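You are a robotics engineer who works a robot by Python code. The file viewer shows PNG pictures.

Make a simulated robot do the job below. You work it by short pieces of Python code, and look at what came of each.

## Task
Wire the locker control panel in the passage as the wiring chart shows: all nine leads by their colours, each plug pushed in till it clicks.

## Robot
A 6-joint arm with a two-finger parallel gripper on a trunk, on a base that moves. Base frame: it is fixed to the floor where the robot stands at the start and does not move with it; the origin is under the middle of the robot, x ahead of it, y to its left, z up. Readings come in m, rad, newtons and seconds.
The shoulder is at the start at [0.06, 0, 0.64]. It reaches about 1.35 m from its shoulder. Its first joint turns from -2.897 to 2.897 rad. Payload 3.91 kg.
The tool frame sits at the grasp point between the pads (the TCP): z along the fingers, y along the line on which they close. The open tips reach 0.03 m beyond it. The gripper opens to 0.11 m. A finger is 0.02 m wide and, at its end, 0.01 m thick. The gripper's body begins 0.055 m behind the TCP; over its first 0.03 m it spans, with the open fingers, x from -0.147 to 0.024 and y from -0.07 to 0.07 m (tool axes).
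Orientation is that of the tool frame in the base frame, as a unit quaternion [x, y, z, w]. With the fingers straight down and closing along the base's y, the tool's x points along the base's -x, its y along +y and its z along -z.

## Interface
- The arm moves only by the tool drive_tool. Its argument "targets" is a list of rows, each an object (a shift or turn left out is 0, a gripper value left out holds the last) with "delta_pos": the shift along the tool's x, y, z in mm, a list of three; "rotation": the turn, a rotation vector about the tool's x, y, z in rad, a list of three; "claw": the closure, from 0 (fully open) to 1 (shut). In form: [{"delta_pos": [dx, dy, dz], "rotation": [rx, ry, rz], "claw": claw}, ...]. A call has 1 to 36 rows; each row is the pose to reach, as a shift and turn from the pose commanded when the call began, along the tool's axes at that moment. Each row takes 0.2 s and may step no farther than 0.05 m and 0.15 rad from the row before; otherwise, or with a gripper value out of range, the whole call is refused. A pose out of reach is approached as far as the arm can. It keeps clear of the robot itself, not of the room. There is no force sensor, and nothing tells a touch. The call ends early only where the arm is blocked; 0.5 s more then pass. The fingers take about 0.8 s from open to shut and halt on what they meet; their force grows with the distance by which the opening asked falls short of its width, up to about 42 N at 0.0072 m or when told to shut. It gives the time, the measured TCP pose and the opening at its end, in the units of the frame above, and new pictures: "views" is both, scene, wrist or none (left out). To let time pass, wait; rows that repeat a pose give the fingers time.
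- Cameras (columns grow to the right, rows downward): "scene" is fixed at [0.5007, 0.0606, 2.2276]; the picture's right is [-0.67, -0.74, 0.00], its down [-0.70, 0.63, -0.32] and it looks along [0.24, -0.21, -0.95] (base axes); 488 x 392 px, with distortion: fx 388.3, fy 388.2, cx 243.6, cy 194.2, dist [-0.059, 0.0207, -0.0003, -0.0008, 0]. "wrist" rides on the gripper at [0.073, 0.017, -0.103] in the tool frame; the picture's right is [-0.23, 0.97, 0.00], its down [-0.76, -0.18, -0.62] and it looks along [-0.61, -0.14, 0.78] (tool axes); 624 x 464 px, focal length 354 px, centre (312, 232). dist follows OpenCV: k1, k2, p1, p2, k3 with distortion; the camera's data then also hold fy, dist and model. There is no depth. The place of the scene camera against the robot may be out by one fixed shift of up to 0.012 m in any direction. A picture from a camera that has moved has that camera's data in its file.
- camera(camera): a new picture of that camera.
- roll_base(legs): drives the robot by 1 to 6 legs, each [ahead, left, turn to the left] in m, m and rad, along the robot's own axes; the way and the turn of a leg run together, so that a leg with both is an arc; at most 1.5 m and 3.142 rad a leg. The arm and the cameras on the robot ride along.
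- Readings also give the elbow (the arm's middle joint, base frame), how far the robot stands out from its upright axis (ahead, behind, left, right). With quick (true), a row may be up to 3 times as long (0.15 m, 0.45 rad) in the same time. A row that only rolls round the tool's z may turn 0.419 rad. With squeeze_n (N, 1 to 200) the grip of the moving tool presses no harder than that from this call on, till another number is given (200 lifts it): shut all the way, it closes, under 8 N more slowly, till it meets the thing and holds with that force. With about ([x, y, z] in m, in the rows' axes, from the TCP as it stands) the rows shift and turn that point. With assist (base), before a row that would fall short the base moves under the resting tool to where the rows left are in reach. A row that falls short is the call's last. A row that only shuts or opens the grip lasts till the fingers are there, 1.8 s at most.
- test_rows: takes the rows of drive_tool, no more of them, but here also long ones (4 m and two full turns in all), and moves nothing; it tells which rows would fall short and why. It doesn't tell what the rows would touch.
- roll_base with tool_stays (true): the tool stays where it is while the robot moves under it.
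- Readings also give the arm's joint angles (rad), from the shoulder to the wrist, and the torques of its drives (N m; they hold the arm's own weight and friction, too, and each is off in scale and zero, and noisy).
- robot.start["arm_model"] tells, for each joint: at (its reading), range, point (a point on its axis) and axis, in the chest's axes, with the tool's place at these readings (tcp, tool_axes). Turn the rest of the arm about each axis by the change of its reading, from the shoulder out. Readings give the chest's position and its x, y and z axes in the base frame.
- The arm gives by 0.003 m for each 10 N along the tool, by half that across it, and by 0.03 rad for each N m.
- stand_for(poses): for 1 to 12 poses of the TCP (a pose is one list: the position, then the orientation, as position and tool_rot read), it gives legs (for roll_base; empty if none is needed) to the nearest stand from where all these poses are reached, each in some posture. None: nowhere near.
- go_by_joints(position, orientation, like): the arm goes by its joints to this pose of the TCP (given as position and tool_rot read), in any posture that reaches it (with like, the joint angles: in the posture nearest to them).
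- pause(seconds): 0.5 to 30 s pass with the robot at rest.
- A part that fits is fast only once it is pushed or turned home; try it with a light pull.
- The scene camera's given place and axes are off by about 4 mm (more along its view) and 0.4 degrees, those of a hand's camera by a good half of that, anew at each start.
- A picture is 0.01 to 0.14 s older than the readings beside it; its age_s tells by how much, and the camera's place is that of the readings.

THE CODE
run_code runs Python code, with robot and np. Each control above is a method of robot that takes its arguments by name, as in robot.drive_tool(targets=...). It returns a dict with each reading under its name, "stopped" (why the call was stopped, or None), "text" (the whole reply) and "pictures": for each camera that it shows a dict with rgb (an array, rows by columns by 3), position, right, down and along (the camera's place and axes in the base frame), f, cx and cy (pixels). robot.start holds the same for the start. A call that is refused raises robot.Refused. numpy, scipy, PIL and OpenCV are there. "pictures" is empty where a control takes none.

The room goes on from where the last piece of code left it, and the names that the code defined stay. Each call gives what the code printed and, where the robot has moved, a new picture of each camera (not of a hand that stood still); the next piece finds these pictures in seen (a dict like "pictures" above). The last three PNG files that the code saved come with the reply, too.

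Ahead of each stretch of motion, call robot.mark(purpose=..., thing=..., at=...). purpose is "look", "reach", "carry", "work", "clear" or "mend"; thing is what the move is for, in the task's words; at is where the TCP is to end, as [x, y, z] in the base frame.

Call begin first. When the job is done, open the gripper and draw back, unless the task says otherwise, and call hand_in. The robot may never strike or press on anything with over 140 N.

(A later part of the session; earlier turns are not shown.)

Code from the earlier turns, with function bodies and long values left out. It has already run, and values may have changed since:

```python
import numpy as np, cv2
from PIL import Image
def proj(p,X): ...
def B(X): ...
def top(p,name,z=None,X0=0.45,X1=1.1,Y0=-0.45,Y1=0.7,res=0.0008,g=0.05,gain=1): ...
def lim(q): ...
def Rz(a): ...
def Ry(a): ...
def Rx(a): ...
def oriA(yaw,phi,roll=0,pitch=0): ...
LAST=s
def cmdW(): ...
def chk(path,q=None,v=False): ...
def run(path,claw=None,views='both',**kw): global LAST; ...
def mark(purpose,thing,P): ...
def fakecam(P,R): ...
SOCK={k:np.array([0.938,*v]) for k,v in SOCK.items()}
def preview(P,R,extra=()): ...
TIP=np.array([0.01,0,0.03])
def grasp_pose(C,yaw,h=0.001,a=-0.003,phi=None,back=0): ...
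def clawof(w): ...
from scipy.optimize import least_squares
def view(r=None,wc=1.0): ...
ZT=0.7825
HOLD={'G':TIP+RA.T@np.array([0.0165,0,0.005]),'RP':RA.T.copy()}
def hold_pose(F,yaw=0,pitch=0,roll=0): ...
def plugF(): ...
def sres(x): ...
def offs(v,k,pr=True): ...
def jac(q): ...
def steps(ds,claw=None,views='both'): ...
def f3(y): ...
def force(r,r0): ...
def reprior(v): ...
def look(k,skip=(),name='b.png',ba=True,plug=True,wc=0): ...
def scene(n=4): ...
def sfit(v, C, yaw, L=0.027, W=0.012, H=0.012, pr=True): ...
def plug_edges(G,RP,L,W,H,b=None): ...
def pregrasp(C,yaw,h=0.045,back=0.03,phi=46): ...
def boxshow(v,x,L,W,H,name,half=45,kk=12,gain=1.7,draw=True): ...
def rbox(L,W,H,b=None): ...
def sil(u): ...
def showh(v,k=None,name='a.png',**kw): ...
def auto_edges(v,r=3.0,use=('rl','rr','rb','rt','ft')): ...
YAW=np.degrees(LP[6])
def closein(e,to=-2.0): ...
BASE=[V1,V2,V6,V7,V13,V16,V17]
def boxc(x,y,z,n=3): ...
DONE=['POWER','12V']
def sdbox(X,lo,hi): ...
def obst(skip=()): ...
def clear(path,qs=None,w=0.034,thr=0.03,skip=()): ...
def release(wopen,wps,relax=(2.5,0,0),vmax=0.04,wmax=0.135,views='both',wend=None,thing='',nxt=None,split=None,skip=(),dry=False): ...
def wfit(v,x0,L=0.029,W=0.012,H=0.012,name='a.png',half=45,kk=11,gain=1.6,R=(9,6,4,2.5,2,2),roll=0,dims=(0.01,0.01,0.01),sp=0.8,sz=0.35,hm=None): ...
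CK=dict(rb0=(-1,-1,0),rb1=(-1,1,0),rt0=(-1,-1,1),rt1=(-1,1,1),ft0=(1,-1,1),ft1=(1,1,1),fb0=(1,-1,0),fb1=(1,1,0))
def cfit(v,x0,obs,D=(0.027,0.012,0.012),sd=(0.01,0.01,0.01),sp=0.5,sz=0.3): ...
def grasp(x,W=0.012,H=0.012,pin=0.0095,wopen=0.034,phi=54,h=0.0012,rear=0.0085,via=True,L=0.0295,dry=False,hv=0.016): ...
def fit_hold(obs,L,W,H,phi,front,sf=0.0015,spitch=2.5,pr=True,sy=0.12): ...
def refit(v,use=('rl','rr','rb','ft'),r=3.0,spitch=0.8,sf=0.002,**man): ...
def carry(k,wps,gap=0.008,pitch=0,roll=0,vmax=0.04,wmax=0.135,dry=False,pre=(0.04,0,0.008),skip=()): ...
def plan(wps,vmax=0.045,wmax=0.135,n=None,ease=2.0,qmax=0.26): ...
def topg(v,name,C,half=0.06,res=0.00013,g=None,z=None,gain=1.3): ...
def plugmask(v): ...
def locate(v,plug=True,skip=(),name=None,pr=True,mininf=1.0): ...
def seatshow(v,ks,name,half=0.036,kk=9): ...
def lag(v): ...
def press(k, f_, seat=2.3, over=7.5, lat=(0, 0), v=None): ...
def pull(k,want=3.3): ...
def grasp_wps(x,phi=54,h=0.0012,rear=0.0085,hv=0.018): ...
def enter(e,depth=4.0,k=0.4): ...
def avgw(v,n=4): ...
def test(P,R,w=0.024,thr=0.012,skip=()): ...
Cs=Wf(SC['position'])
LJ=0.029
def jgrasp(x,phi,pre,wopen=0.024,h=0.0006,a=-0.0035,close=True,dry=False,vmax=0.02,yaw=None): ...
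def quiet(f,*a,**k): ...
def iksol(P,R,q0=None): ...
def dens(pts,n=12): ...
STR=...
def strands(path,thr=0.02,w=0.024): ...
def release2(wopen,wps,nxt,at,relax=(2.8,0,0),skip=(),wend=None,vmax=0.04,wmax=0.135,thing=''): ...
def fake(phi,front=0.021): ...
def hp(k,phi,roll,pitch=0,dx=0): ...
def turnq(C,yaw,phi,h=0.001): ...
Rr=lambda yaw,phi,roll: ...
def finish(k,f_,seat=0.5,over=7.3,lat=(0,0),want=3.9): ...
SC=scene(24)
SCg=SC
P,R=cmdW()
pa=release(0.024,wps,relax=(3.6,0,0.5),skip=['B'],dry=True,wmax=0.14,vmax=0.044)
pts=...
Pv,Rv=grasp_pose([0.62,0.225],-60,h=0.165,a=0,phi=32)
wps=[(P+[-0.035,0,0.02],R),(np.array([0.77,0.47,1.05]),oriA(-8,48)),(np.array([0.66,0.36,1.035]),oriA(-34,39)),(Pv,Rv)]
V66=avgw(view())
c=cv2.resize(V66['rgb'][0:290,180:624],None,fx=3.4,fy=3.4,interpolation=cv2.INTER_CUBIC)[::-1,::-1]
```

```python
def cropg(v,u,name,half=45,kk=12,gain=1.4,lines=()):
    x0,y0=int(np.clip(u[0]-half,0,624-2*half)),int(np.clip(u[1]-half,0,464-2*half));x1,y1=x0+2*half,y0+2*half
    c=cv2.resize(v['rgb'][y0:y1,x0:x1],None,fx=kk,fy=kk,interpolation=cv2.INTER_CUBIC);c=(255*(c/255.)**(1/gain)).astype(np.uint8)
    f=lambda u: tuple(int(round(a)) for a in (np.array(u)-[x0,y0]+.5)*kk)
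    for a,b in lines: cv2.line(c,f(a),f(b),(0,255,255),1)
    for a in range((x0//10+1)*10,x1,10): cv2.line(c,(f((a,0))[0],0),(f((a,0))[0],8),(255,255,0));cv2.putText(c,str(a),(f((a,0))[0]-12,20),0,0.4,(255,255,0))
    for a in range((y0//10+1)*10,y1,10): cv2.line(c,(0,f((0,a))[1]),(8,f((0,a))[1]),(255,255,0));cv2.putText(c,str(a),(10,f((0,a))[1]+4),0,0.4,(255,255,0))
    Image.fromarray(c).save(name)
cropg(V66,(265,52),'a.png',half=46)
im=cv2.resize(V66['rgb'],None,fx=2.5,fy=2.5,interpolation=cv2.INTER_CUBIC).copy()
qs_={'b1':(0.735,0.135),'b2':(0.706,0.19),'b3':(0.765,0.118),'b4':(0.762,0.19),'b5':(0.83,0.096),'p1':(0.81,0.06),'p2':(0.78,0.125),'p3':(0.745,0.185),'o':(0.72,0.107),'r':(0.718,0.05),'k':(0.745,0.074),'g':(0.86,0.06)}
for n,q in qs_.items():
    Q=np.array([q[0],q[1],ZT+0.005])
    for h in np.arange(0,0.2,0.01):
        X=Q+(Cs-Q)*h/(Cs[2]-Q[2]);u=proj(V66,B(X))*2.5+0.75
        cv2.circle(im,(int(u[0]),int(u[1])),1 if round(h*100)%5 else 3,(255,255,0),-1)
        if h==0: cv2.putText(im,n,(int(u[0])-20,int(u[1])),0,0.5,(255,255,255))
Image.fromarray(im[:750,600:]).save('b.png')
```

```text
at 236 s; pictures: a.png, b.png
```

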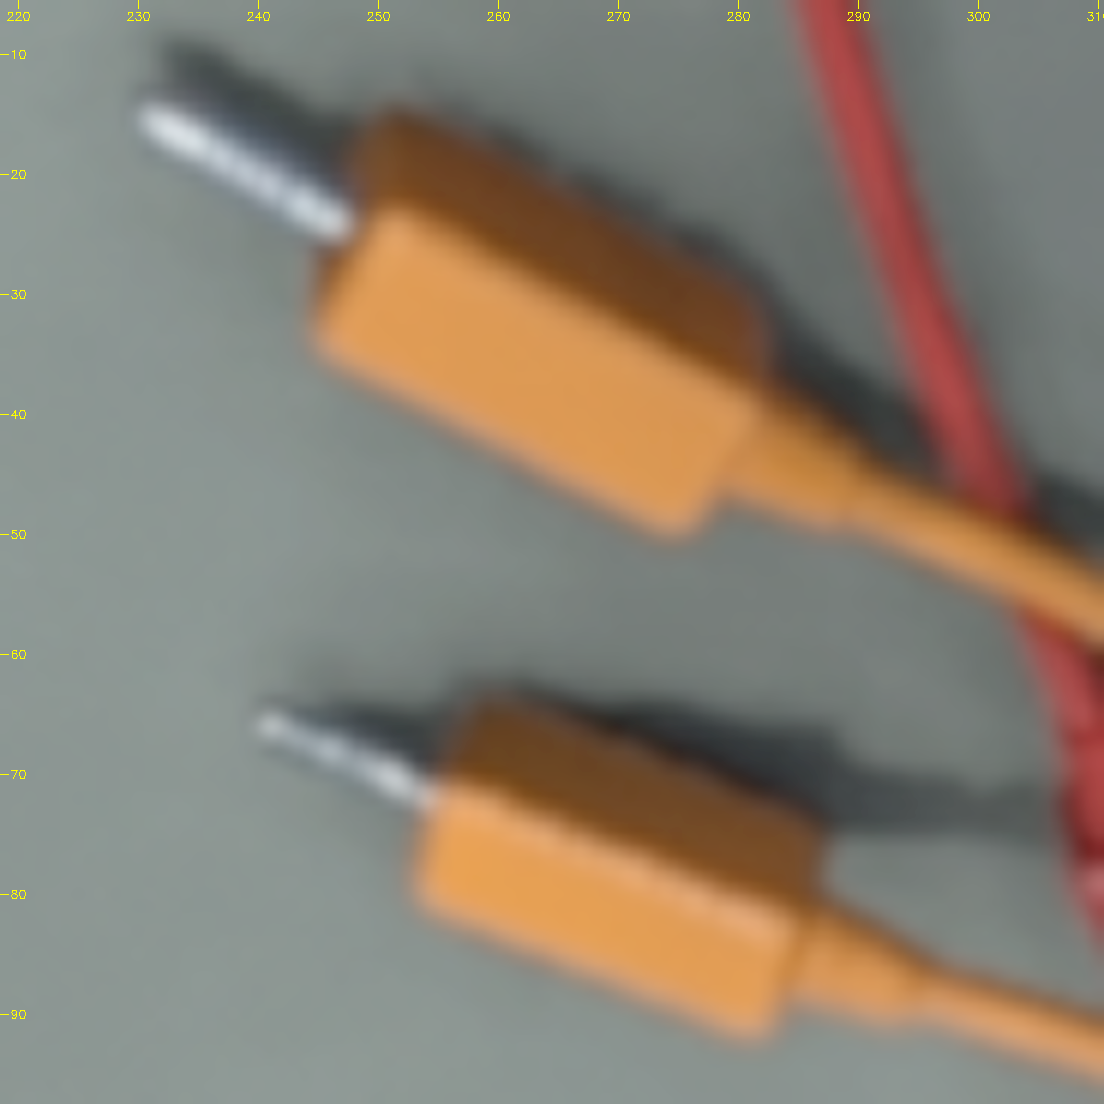

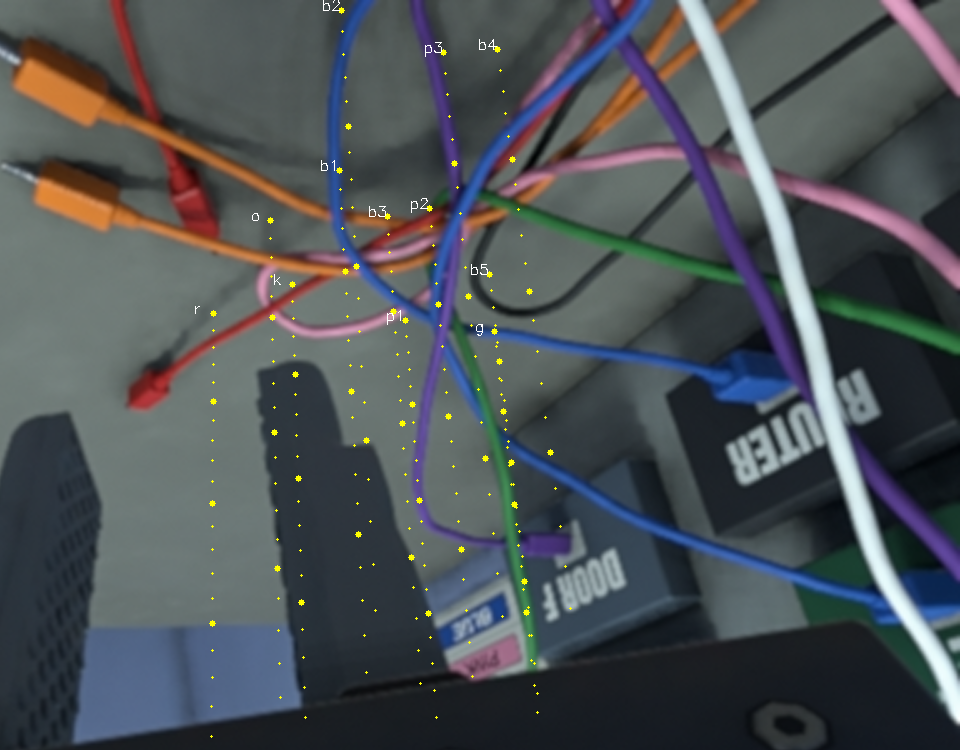

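```python
def pR(x): return Rz(x[3])@Ry(x[4])@Rx(x[5])
def pfit(obs,x0,L=0.027,touch=0.7,scn=None,pin=0.0125):
    # x: centre (m), yaw, pitch (nose down +), roll; obs: [(view,{corner:uv})]
    def pts(x):
        Rm=pR(x);c=np.array(x[:3])*1e-3
        P={k:c+Rm@((np.array(a)-[0,0,.5])*[L/2,0.0055,0.011]) for k,a in CK.items()};P['pin']=c+Rm[:,0]*(L/2+pin);P['c']=c;P['boot']=c-Rm[:,0]*(L/2)
        return P
    def low(P): return min(min(P[k][2] for k in CK)+0.0003,P['pin'][2]-0.0015)-ZT
    def f(x):
        P=pts(x);out=[(proj(v,B(P[k]))-uv)/(0.6 if k!='pin' else 1.2) for v,o in obs for k,uv in o.items()]
        if touch: out.append([low(P)*1e3/touch])
        if scn is not None:
            c=P['c'];Q=Cs+(c-Cs)*(Cs[2]-ZT-0.0066)/(Cs[2]-c[2]);out.append((Q[:2]-scn[:2])*1e3/3.0)
        return np.concatenate(out)
    o=least_squares(f,np.r_[np.array(x0[:3])*1e3,x0[3:]]);x=o.x;sd=np.sqrt(np.diag(np.linalg.pinv(o.jac.T@o.jac)))
    print('pfit',np.round(x,1),'sd',np.round(sd,1),'low %.1f'%(1e3*low(pts(x))),'chi2 %.1f'%(2*o.cost))
    return np.r_[x[:3]*1e-3,x[3:]]
def pshow(v,x,name,L=0.027,draw=True,**kw):
    Rm=pR(x);q=lambda a,b,c:proj(v,B(x[:3]+Rm@[a*L/2,b*0.0055,c*0.0055]))
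    E=[((a,b,-1),(a,b,1)) for a in(-1,1) for b in(-1,1)]+[((a,-1,c),(a,1,c)) for a in(-1,1) for c in(-1,1)]+[((-1,b,c),(1,b,c)) for b in(-1,1) for c in(-1,1)]+[((1,0,0),(1.92,0,0))]
    cropg(v,q(0,0,0),name,lines=[(q(*a),q(*b)) for a,b in E] if draw else (),**kw)
o2s=sfit(SCg,(0.644,0.106),178,W=0.011,H=0.011);o1s=sfit(SCg,(0.631,0.146),164,W=0.011,H=0.011)
ob2=dict(fb0=(259,62),rb0=(288.5,73),ft0=(255.5,70.5),rt0=(286,82.3),ft1=(251.8,81),rt1=(282.5,93.3),pin=(240,65.3))
ob1=dict(fb0=(251,13),rb0=(283,30.5),ft0=(250,22),rt0=(282.3,39.7),ft1=(243.5,34),rt1=(275.7,52),pin=(230.5,14.3))
O2=pfit([(V66,ob2)],[0.644,0.106,ZT+0.009,178,12,0],L=0.028,scn=o2s)
O1=pfit([(V66,ob1)],[0.631,0.146,ZT+0.006,164,2,0],L=0.028,scn=o1s)
pshow(V66,O2,'a.png',L=0.028);pshow(V66,O1,'b.png',L=0.028)
```

```text
scene fit [  0.6453   0.1049 179.8875]
scene fit [  0.6316   0.1454 163.7563]
pfit [644.1 109.  791.4 178.9  16.1   3.1] sd [0.3 0.8 0.8 2.3 2.3 3. ] low -0.2 chi2 20.6
pfit [630.1 149.1 788.6 163.1   4.5   2.2] sd [0.2 0.6 0.7 1.2 1.4 2.3] low -0.4 chi2 14.8
at 236 s; pictures: a.png, b.png
```

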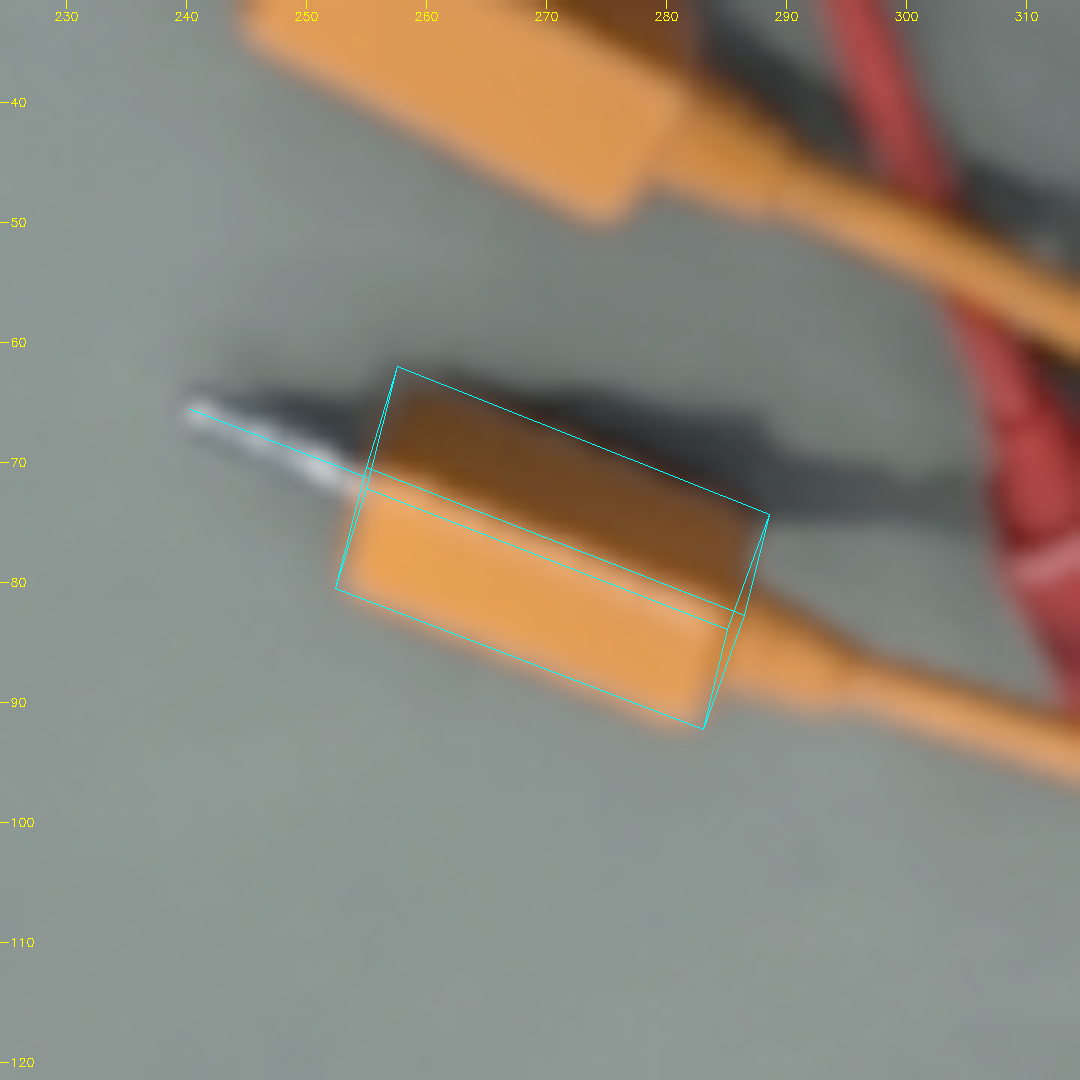

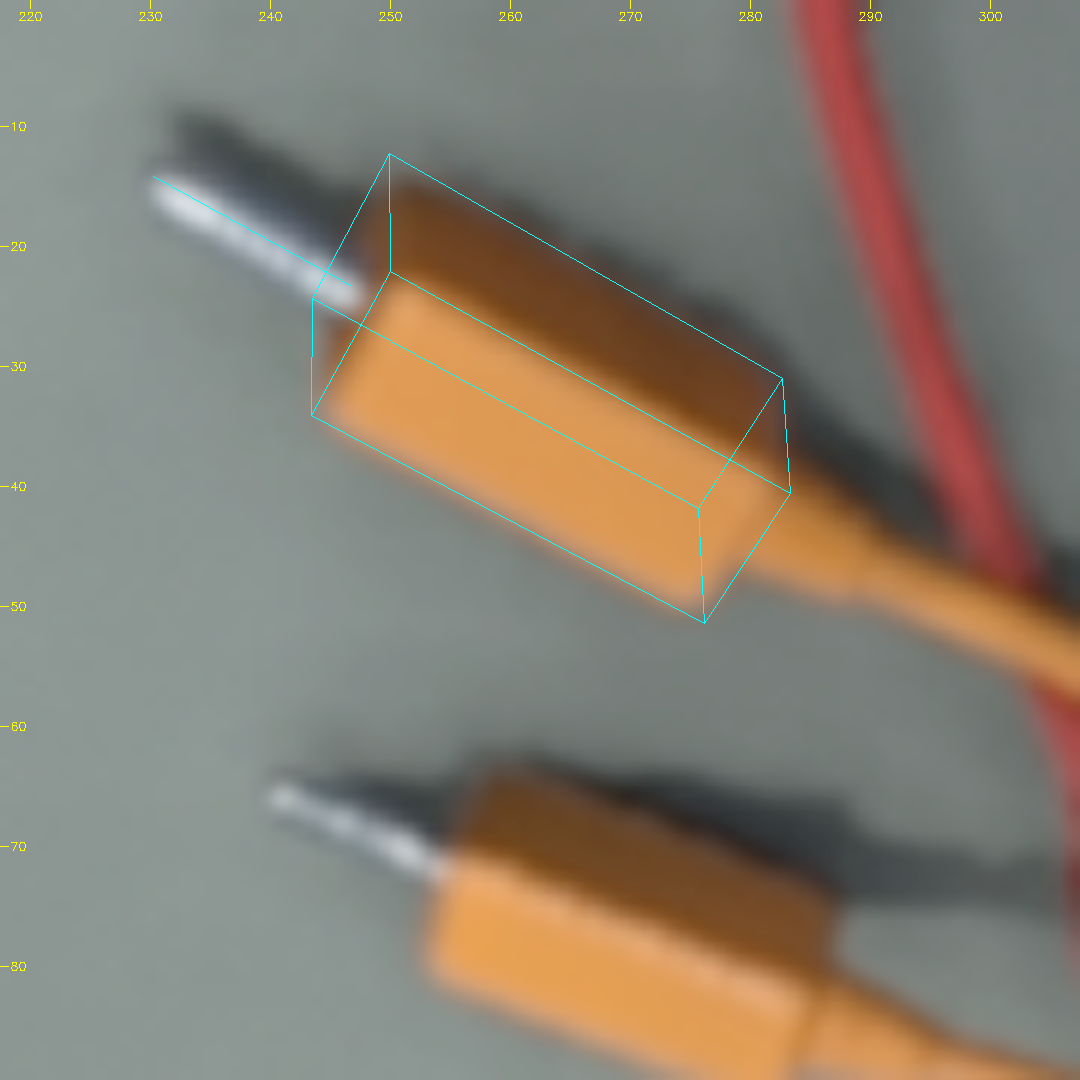

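```python
def tpose(x,yaw,phi,a=-0.004,dn=0.005,up=0.0,back=0.0):
    # phi is the tilt against the plug's own frame; up and back are world offsets
    Rp=Rz(yaw)@Ry(x[4]);R=Rp@oriA(0,phi)
    T=np.array(x[:3])+Rp@[a,0,-dn]+[0,0,up]-back*Rz(yaw)[:,0]
    return T-R@TIP,R
STR['blueNET']=dens([(0.885,0.14,0.96),(0.85,0.13,0.935),(0.805,0.106,0.875),(0.765,0.13,0.855),(0.75,0.19,0.845),(0.73,0.25,0.85)])
STR['blueR']=dens([(0.885,0.14,0.856),(0.82,0.13,0.85),(0.755,0.123,0.835),(0.725,0.139,0.83),(0.697,0.192,0.83),(0.72,0.25,0.84)])
STR['purpleF']=dens([(0.885,0.0,0.873),(0.835,0.015,0.87),(0.79,0.07,0.865),(0.763,0.131,0.855),(0.735,0.187,0.82)])
Pp,Rp=tpose(O2,168,39,up=0.045,back=0.016)
wps=[(np.array([0.62,0.19,0.99]),oriA(0,25)),(np.array([0.635,0.135,0.975]),oriA(75,21)),(Pp+[-0.004,0.002,0.05],oriA(145,22)),(Pp,Rp)]
pa=plan(wps,vmax=0.04,wmax=0.143);qs=chk(pa);clear(pa,qs,w=0.03);strands(pa,w=0.03)
pp=[tpose(O2,169,40)];clear(pp,chk(pp,qs[-1]),w=0.03);strands(pp,w=0.03);print(pp[0][0]+pp[0][1]@TIP)
```

```text
rows 30 min margin 0.139 max dq 0.21 end [ 0.3202  0.2059  0.      1.7399  0.1153  1.5792 -2.8628]
clear []
strands [(15, 'cam', 'greenD', 29)]
rows 1 min margin 0.120 max dq 0.08 end [ 0.3127  0.2138  0.      1.819   0.1164  1.5107 -2.882 ]
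clear [(5.2, 'fingers', 'table', 0)]
strands [(15, 'cam', 'greenD', 0), (17, 'cam', 'purpleF', 0)]
[0.6492 0.108  0.7877]
at 236 s; pictures: none, as the robot has not moved
```

```python
mark('reach','orange lead, first plug',pp[0][0])
run(pa);V67=avgw(view())
pshow(V67,O2,'a.png',L=0.027)
```

```text
t 243.5 P [0.6682 0.1039 0.8653] err mm [ 1.0035 -0.1386  1.0602] rot err deg [ 0.0761 -0.0012  0.1435] w 0.0298
at 244 s; pictures: scene, wrist, a.png
```

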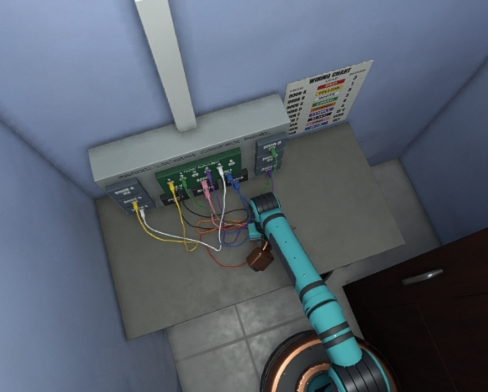

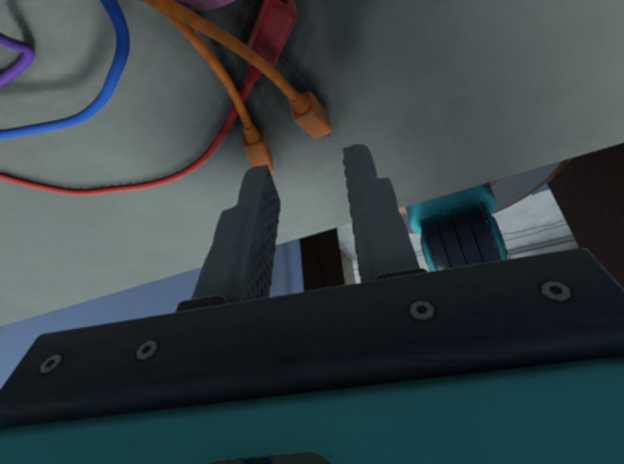

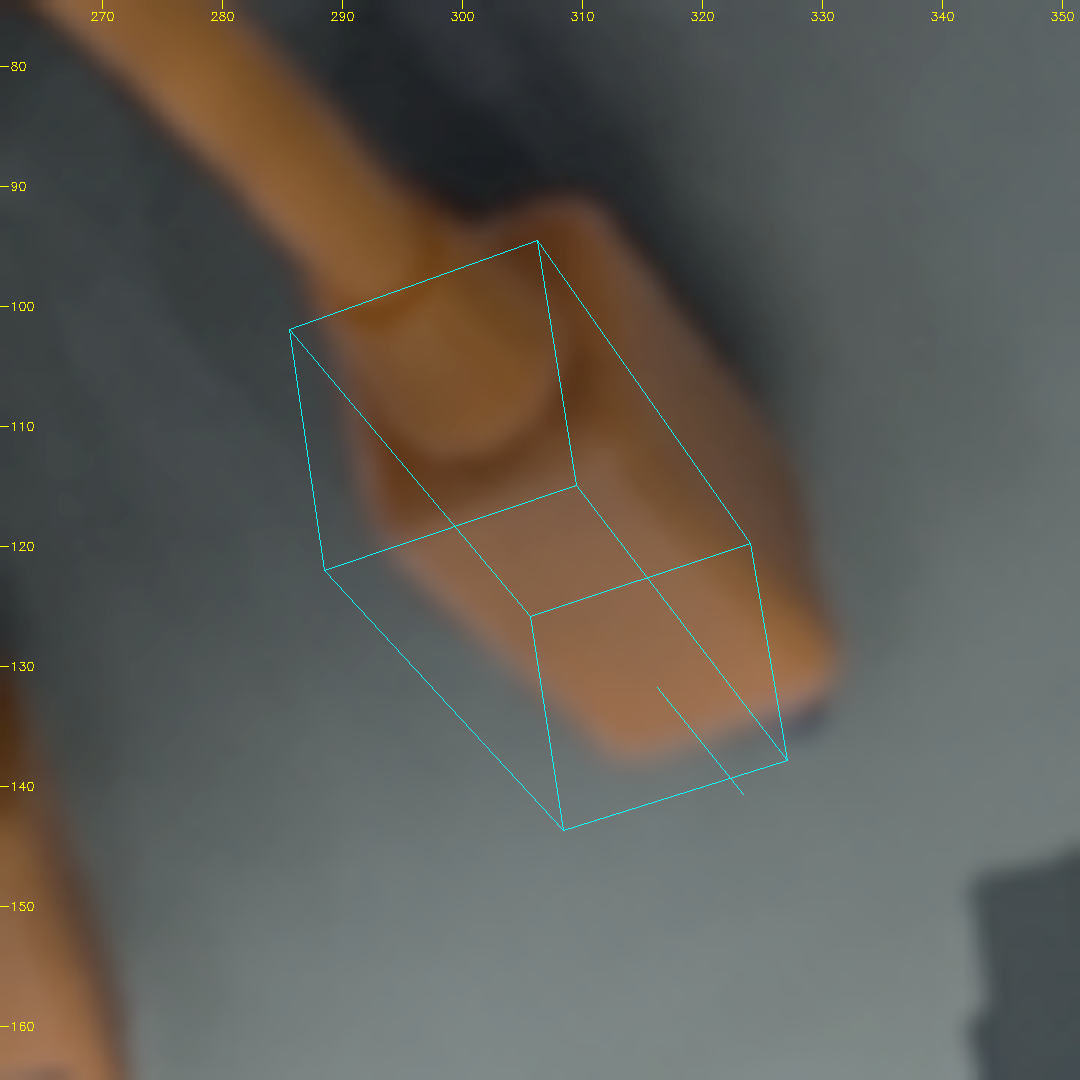

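```python
ob2b=dict(rb0=(289.3,97),rb1=(310.5,89.5),rt0=(292.8,119.5),rt1=(313.5,111.5),ft0=(312.5,139),ft1=(332,132.5),fb1=(327.5,113),pin=(329,135.5))
O2b=pfit([(V67,ob2b)],O2,L=0.027)
O2c=pfit([(V67,ob2b),(V66,ob2)],O2,L=0.0275)
pshow(V67,O2b,'a.png');
wp=[tpose(O2b,170,39.5,up=0.016,back=0.004),tpose(O2b,171,40,dn=0.0052,a=-0.0035)]
pa=plan(wp,vmax=0.02,wmax=0.09);qs=chk(pa);clear(pa,qs,w=0.03);strands(pa,w=0.03)
```

```text
pfit [647.3 105.4 792.9 179.9  19.3   3.4] sd [0.7 0.2 0.7 0.5 0.6 1. ] low 0.3 chi2 9.6
pfit [644.4 106.5 789.6 180.2  18.4   3.7] sd [0.1 0.1 0.2 0.5 0.4 0.9] low -2.7 chi2 62.3
rows 4 min margin 0.094 max dq 0.06 end [ 0.3093  0.1969  0.      1.83    0.091   1.4652 -2.9084]
clear [(6.6, 'fingers', 'table', 3)]
strands [(15, 'cam', 'greenD', 3)]
at 244 s; pictures: a.png
```

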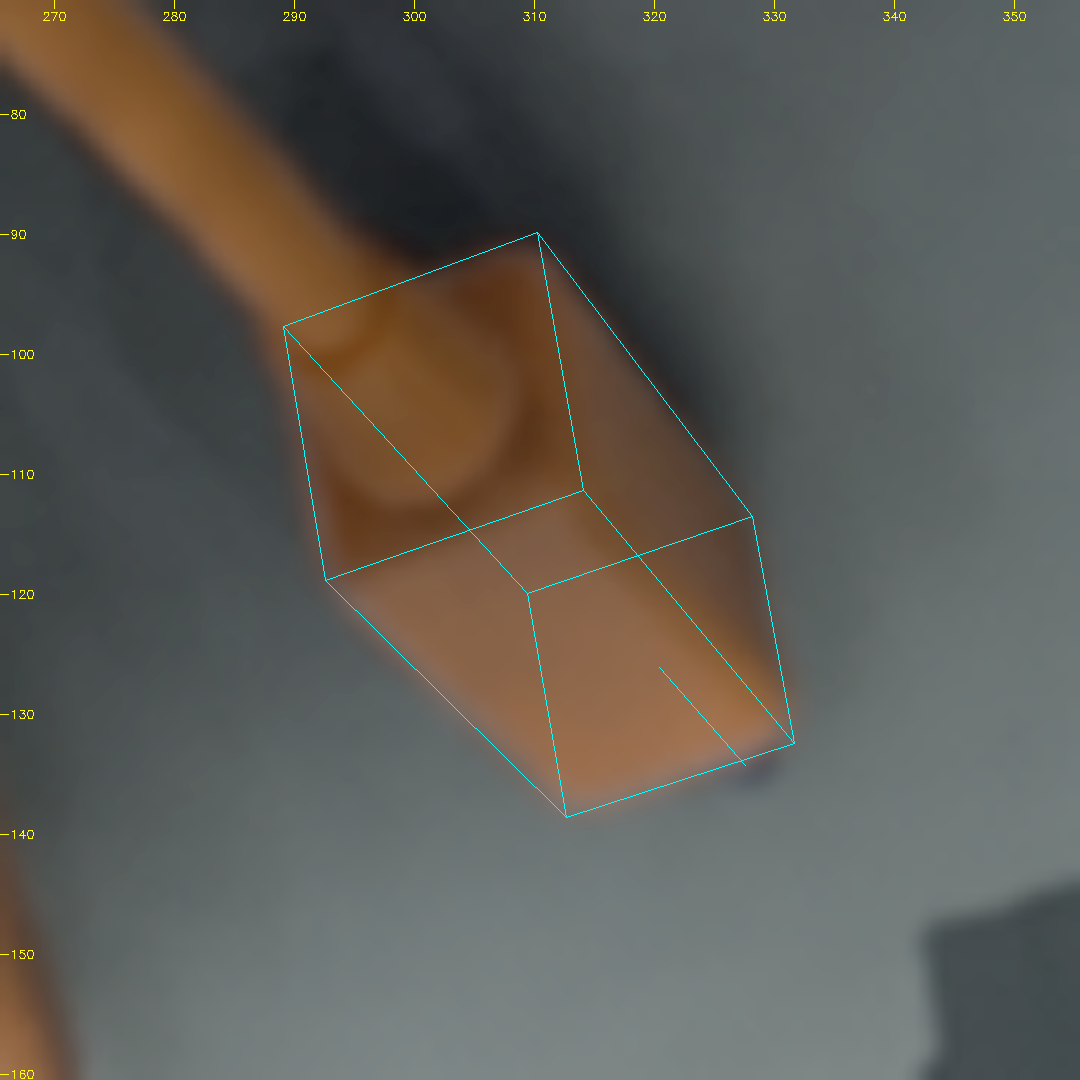

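```python
def tgrasp(x,yaw,phi,pre,wopen=0.03,a=-0.0035,dn=0.0052,close=True,vmax=0.02):
    wp=[tpose(x,yaw+dy,phi+dp,up=u,back=b) for u,b,dy,dp in pre]+[tpose(x,yaw,phi,dn=dn,a=a)]
    pa=plan(wp,vmax=vmax,wmax=0.09);qs=chk(pa);c=clear(pa,qs,w=wopen,thr=0.02);strands(pa,w=wopen)
    assert all(q[0]>3 for q in c if q[1:3]!=('fingers','table')) and all(q[0]>-0.2 for q in c) and min(lim(q) for q in qs)>0.02
    run(pa+([pa[-1]] if close else []),[clawof(wopen)]*len(pa)+([1.0] if close else []))
    R0_=oriA(0,phi).T;fr=LJ/2-a+0.002
    HOLD.update(G=TIP+R0_@[fr,0,dn],RP=R0_,pin=0.014,phi=phi,L=LJ,W=0.011,H=0.011,front=fr)
    return avgw(view())
O2m=(O2b+O2c)/2
V68=tgrasp(O2m,171,41,[(0.016,0.004,-1,-0.5)])
showh(V68,None,'a.png',gain=1.8)
```

```text
rows 4 min margin 0.092 max dq 0.04 end [ 0.3104  0.2056  0.      1.8255  0.0966  1.4861 -2.9104]
clear [(4.9, 'fingers', 'table', 3)]
strands [(13, 'cam', 'greenD', 3), (20, 'cam', 'purpleF', 3)]
t 245.3 P [0.6544 0.1061 0.8181] err mm [ 1.6051  1.2977 -0.8979] rot err deg [-0.1092 -0.061  -0.0913] w 0.0108
at 245 s; pictures: scene, wrist, a.png
```

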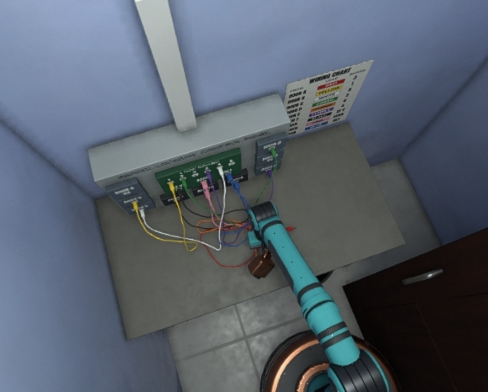

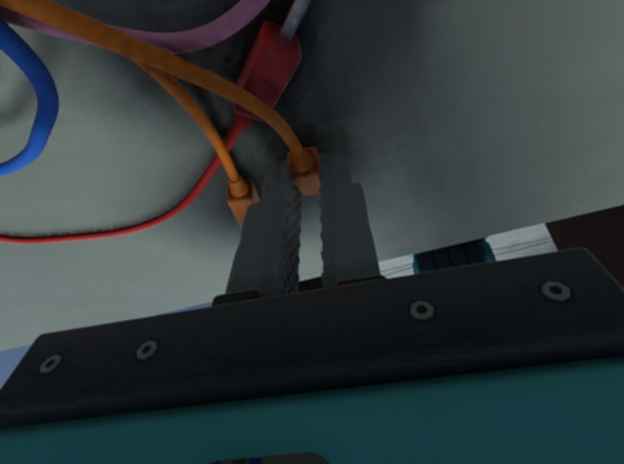

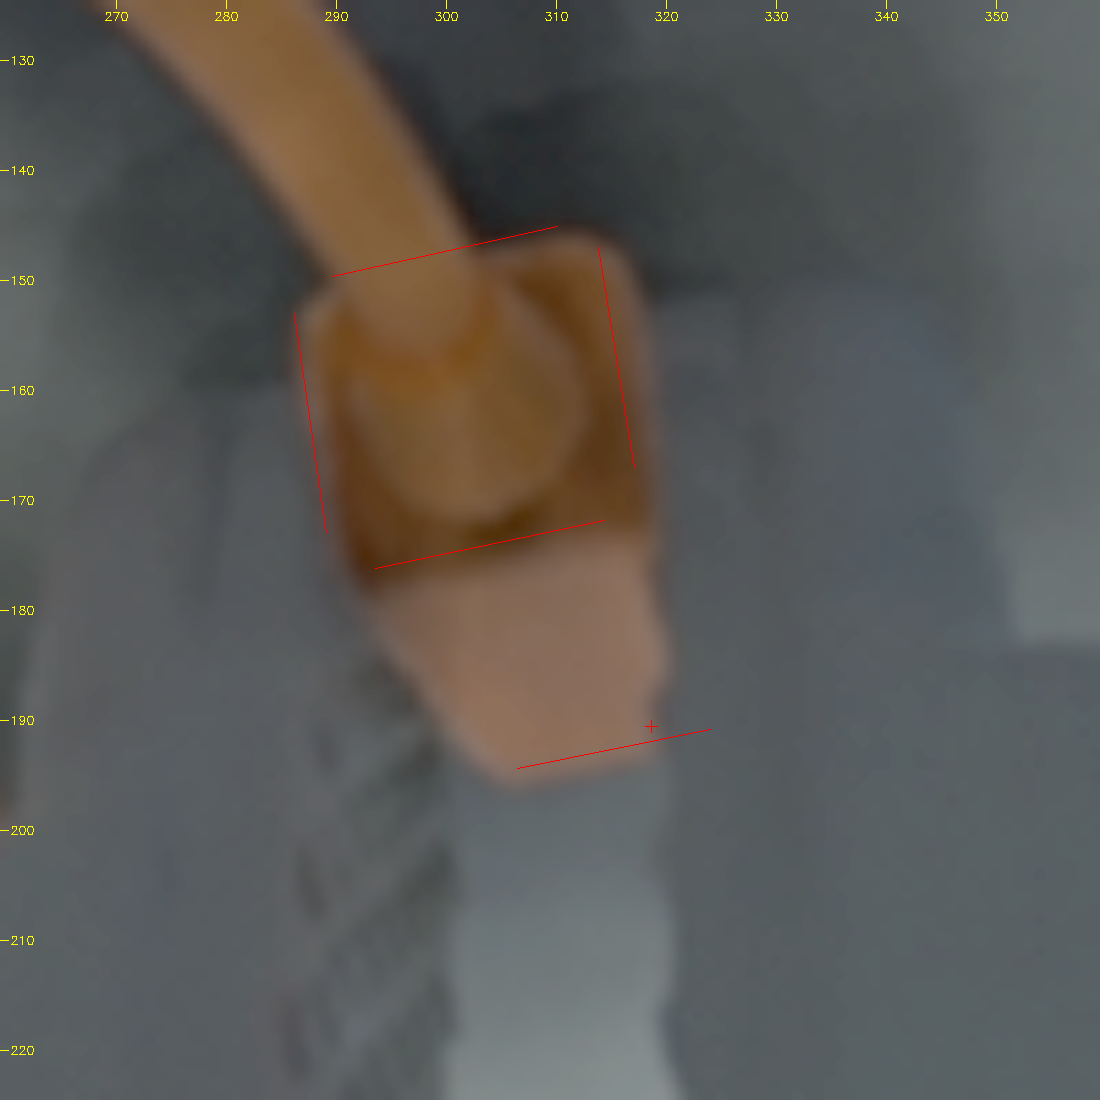

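```python
o=refit(V68,use=(),rl=[(287,157),(289.6,173)],ft=[(307,196.1),(316,194.2)],rb=[(303,147.3),(311,145.5)],rr=[(315,150),(316.6,160)],spitch=1.3,sf=0.003)
showh(V68,None,'a.png',gain=1.8)
F=plugF();print(F)
wps=[hold_pose(F+[0.003,-0.004,0.05],162,17),hold_pose([0.645,0.075,0.905],120,14,3),hold_pose([0.70,0.015,0.95],72,9,14),hold_pose([0.79,-0.018,0.968],28,3,36)]
AIM=np.array([-0.15,0.35])
pa=carry('E',wps,roll=52,pre=(0.04,-0.006,0.002),dry=True,wmax=0.14);s=strands(pa,w=0.011)
qs=chk(pa,v=True)
Image.fromarray(preview(*pa[-1])).save('b.png')
```

```text
hold front,y,up,pitch [20.32  0.05  5.99 -1.36] [1.04 0.11 0.33 0.67] res [ 0.2 -0.2  0.3  0.  -0.3 -0.3 -0.5 -0.5]
[0.6299 0.1084 0.7865]
rows 27 min margin 0.096 max dq 0.11 end [ 0.6522  0.2227  0.      1.6673  1.1846  0.9335 -0.5071]
clear [(4.1, 'fingers', 'doorsR', 27), (13.8, 'fingers', 'table', 0), (19.6, 'body', 'plug D', 27)]
strands [(15, 'cam', 'greenD', 0)]
[[ 0.307   0.202   0.      1.826   0.098   1.485  -2.906 ]
 [ 0.3149  0.2003  0.      1.8154  0.1041  1.5007 -2.8915]
 [ 0.3289  0.1854  0.      1.784   0.1275  1.544  -2.8311]
 [ 0.3546  0.1702  0.      1.755   0.1684  1.581  -2.7211]
 [ 0.3801  0.1586  0.      1.7401  0.2079  1.5972 -2.6084]
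 [ 0.4054  0.1478  0.      1.7317  0.2458  1.6035 -2.4951]
 [ 0.4306  0.1374  0.      1.7274  0.282   1.6029 -2.382 ]
 [ 0.4563  0.1273  0.      1.7249  0.317   1.5983 -2.2694]
 [ 0.483   0.1178  0.      1.7217  0.351   1.5928 -2.1575]
 [ 0.5103  0.1121  0.      1.7151  0.383   1.5879 -2.045 ]
 [ 0.5372  0.11    0.      1.706   0.4134  1.5821 -1.9318]
 [ 0.5633  0.1104  0.      1.6956  0.4434  1.5746 -1.818 ]
 [ 0.5884  0.1128  0.      1.6847  0.4742  1.5647 -1.704 ]
 [ 0.6122  0.1165  0.      1.6745  0.5074  1.5515 -1.5906]
 [ 0.6344  0.1211  0.      1.6668  0.5458  1.5337 -1.4794]
 [ 0.6548  0.1265  0.      1.6623  0.5913  1.5124 -1.3718]
 [ 0.6737  0.1336  0.      1.6579  0.6394  1.4909 -1.2651]
 [ 0.6906  0.1411  0.      1.6547  0.6895  1.4662 -1.1595]
 [ 0.7048  0.1481  0.      1.6537  0.7413  1.4357 -1.0555]
 [ 0.7157  0.154   0.      1.6555  0.7948  1.3972 -0.954 ]
 [ 0.7225  0.1584  0.      1.6611  0.8502  1.3482 -0.8564]
 [ 0.7242  0.1597  0.      1.6729  0.9094  1.2856 -0.7662]
 [ 0.7221  0.1525  0.      1.6991  0.9795  1.2089 -0.6932]
 [ 0.715   0.1433  0.      1.7297  1.0554  1.1225 -0.6311]
 [ 0.7003  0.1384  0.      1.7559  1.1362  1.0267 -0.5761]
 [ 0.6721  0.1678  0.      1.7354  1.1923  0.9461 -0.531 ]
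 [ 0.6569  0.2089  0.      1.6847  1.1868  0.9363 -0.5134]
 [ 0.6522  0.2227  0.      1.6673  1.1846  0.9335 -0.5071]]
rows 27 min margin 0.096 max dq 0.11 end [ 0.6522  0.2227  0.      1.6673  1.1846  0.9335 -0.5071]
at 245 s; pictures: a.png, b.png
```

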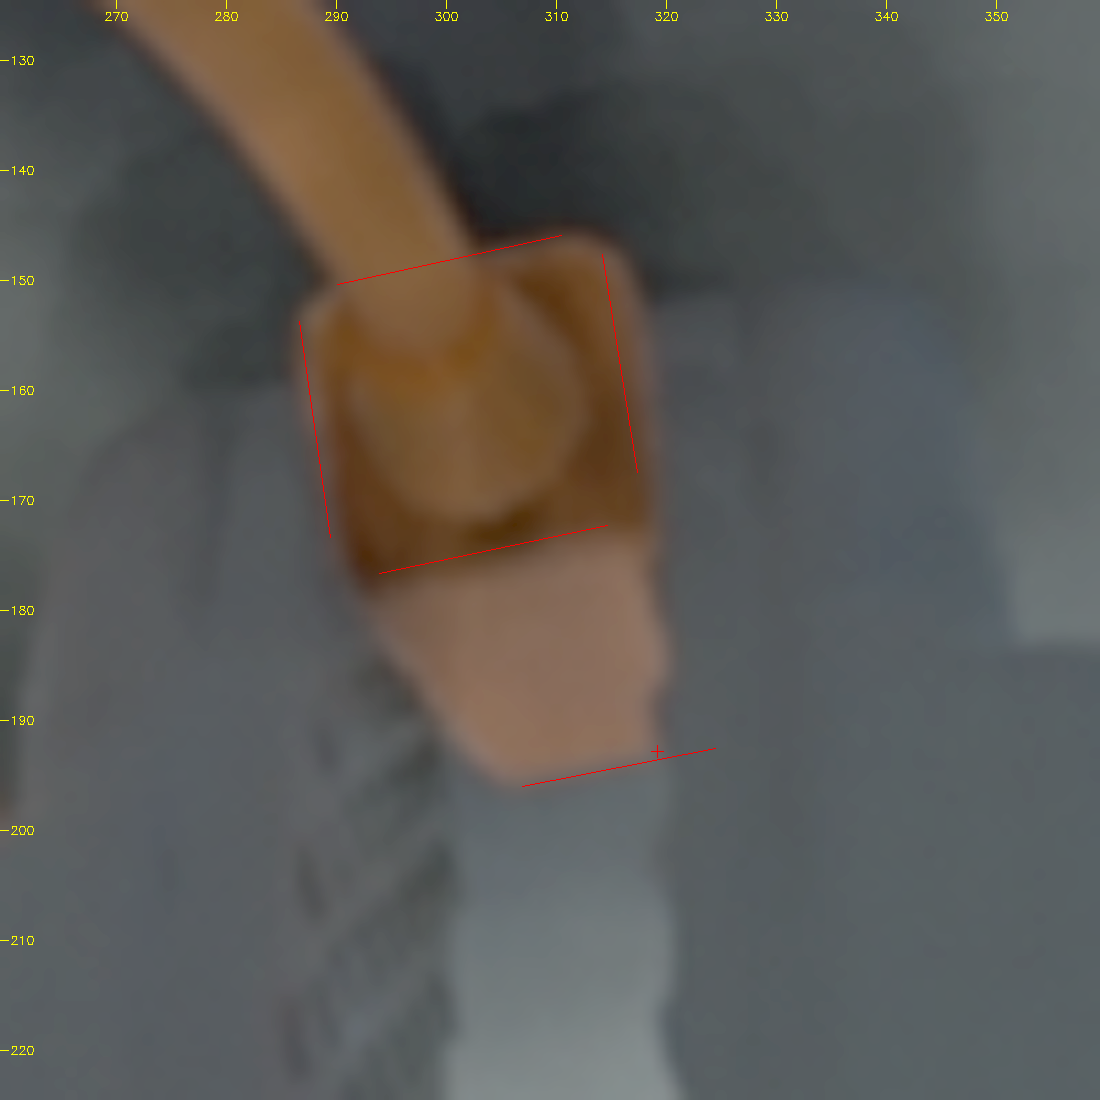

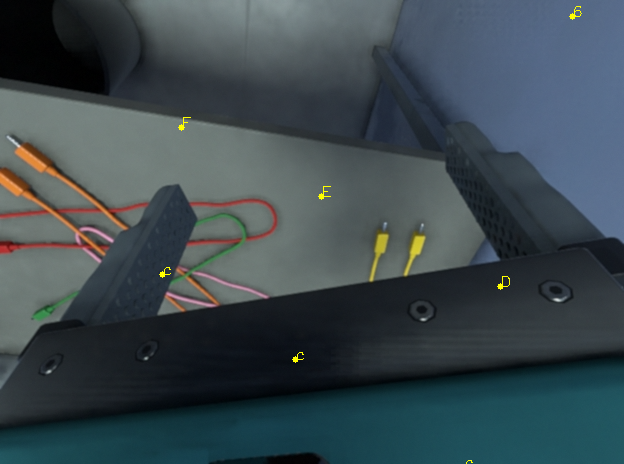

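```python
mark('carry','orange lead, first plug to DOOR E',hold_pose(SOCK['E']-[0.022,0,0],YAW,0,52)[0])
quiet(carry,'E',wps,roll=52,pre=(0.04,-0.006,0.002),wmax=0.14)
VIEWS=BASE.copy();v,e,f_,ang=look('E',wc=1,name=None);R0=LAST;VS=v
showh(avgw(v),'E','a.png')
SC=scene(12);top(SC,'c.png',X0=0.56,X1=0.98,Y0=-0.12,Y1=0.42,res=0.0004,gain=1.3)
```

```text
E tpl [-0.  -0.1] inf 8 bad 0.04; F tpl [ 0.1 -0.2] inf 14 bad 0.30 REJ; 6 det [-0.1  0. ]
layout [ 927.3  244.6 1062.6 1036.6  959.6  855.6    6.1    0.4] sd [0.6 0.2 0.3 0.3 0.3 0.3 1.2 0.3]
mount [ 0.91  1.64  1.32  0.04 -0.08  0.18  0.9 ] [0.34 0.23 0.57 0.05 0.04 0.05 0.21] chi2 80 205
[ 0.01 -0.    0.14 -0.04 -0.01  0.01] {'E': (0.0, 0.0), '6': (-0.0, -0.0)}
tau [0.65, -37.66, 0.16, -20.33, 1.13, -0.25, 0.05]
E tip mm [-7.22  1.48  0.32] front mm [-21.22   1.42   0.28] yaw,pitch,roll [ 0.24 -0.16 51.8 ] pose-cmd [ 0.71  1.3  -0.05]
at 251 s; pictures: scene, wrist, a.png, c.png
```

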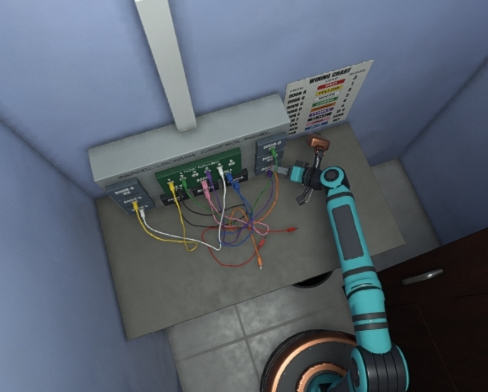

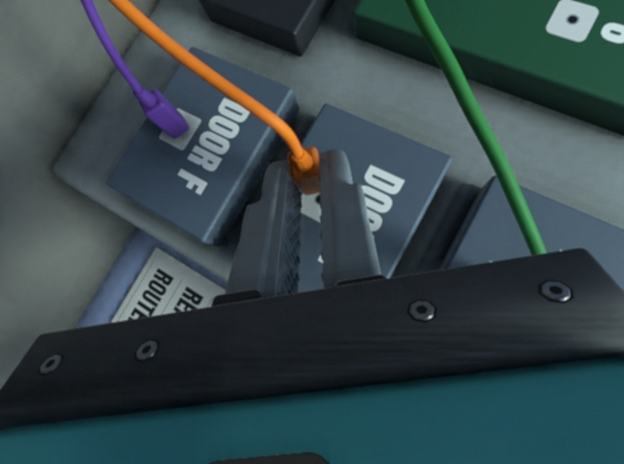

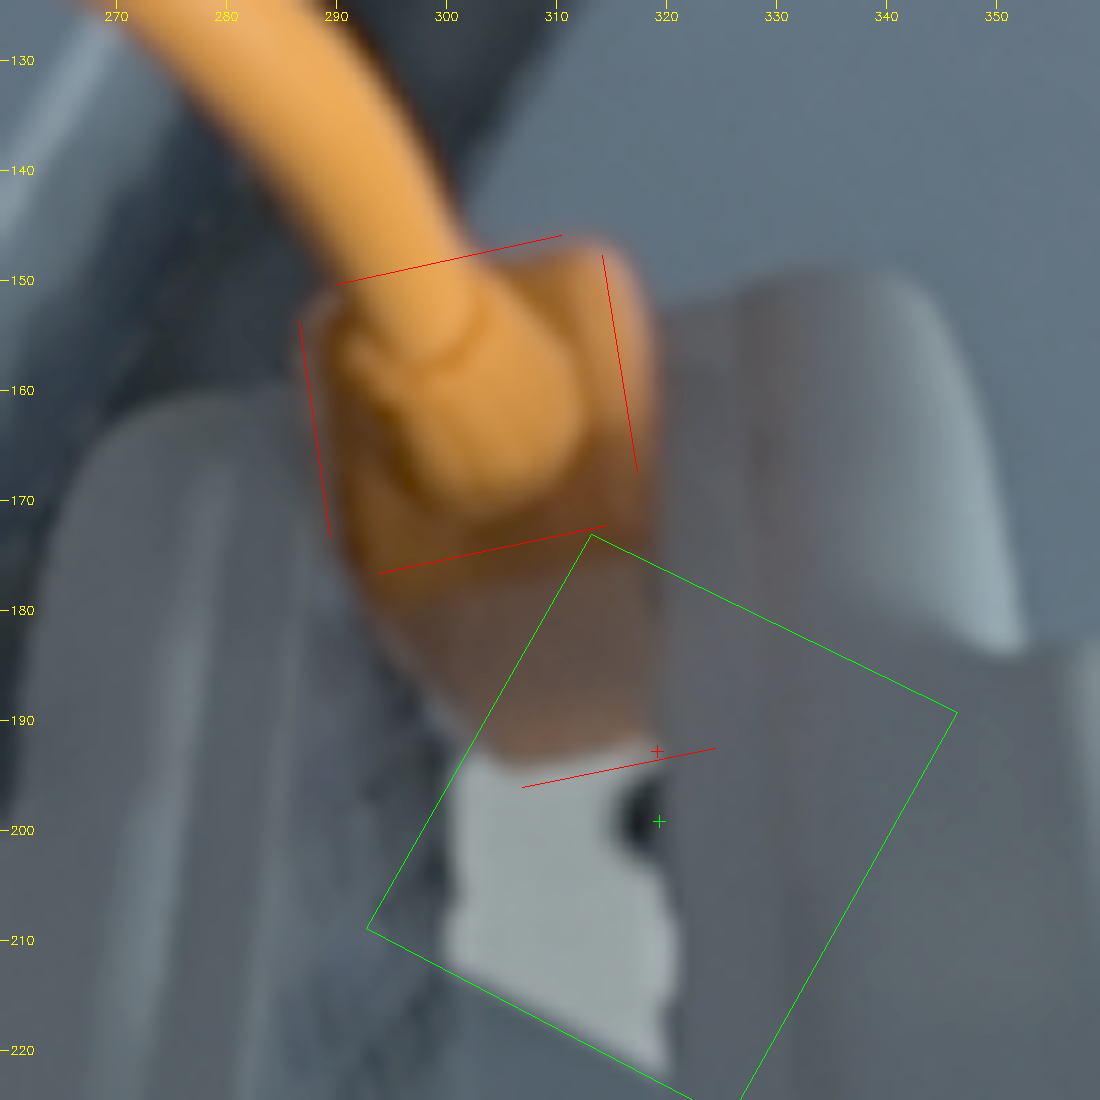

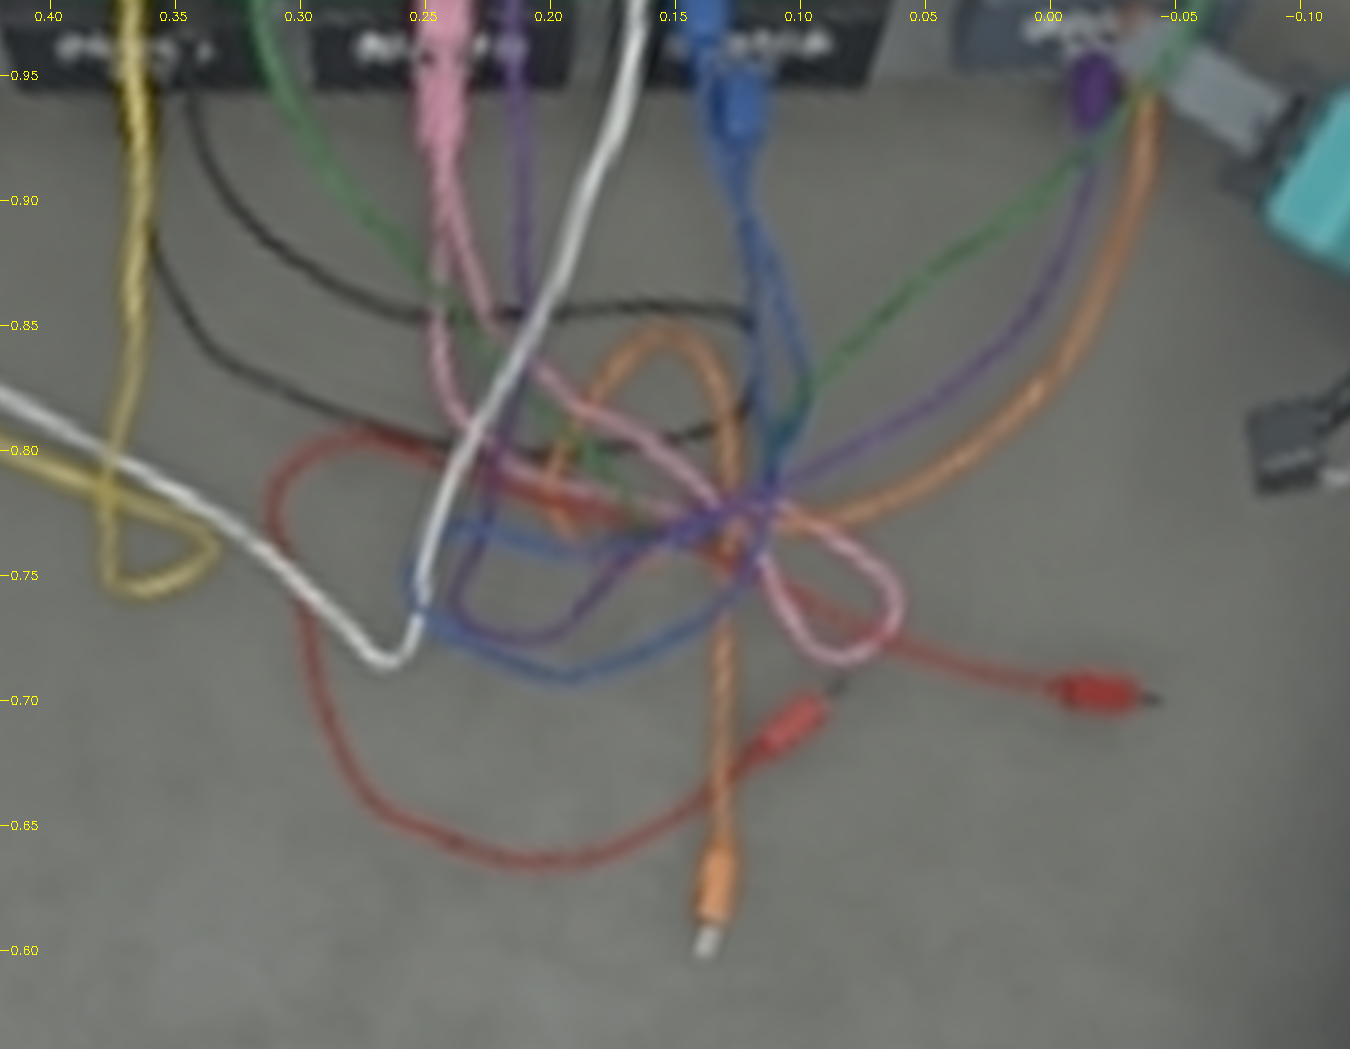

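```python
Va=avgw(VS)
o=refit(Va,use=(),rl=[(287,157),(289.6,173)],ft=[(307,194.9),(316,193.1)],rb=[(303,148.2),(311,146.3)],rr=[(315,150),(316.6,160)],spitch=1.3,sf=0.003)
e,f_,ang=offs(VS,'E')
mark('work','orange lead, first plug into DOOR E',hold_pose(SOCK['E'],YAW,0,52)[0])
AIM=np.array([-0.1,0.3])
enter(e,8.0)
v,e,f_,ang=quiet(look,'E',name=None);offs(v,'E');Fe=force(LAST,R0);print('F',np.round(Fe,1))
if e[0]>0.005 and Fe[0]>-9 and np.abs(e[1:]).max()<0.0015: finish('E',f_,seat=0.8)
else: showh(avgw(v),'E','a.png')
```

```text
hold front,y,up,pitch [20.8   0.02  5.25  0.35] [1.05 0.11 0.34 0.65] res [ 0.4  0.1 -0.  -0.   0.2 -0.  -0.5 -0.4]
E tip mm [-6.76  2.39 -0.43] front mm [-20.75   2.    -0.21] yaw,pitch,roll [ 1.58  0.9  51.81] pose-cmd [ 0.71  1.3  -0.05]
cmd [14.76 -1.97  0.71]
t 253.0 P [ 0.8901 -0.0196  0.983 ] err mm [ 0.2284  1.8782 -0.2819] rot err deg [-0.1539  0.2984  0.0866] w 0.0108
E tip mm [ 7.8  -0.13  0.04] front mm [-6.2  -0.47  0.36] yaw,pitch,roll [ 1.4   1.33 51.91] pose-cmd [0.36 0.96 0.14]
F [-2.7  1.5 -2.3]
E tip mm [13.84 -0.14 -0.23] front mm [-0.14 -0.73  0.26] yaw,pitch,roll [ 2.42  2.   51.92] pose-cmd [-8.68  0.14  0.46]
press F [-29.8   4.6  -7.6]
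E tip mm [14.03 -0.26  0.03] front mm [ 0.04 -0.49  0.22] yaw,pitch,roll [ 0.95  0.81 51.95] pose-cmd [ 3.7   1.29 -0.18]
pull F [7.  0.1 0.9] moved on pull mm 0.17
at 255 s; pictures: scene, wrist, a.png
```

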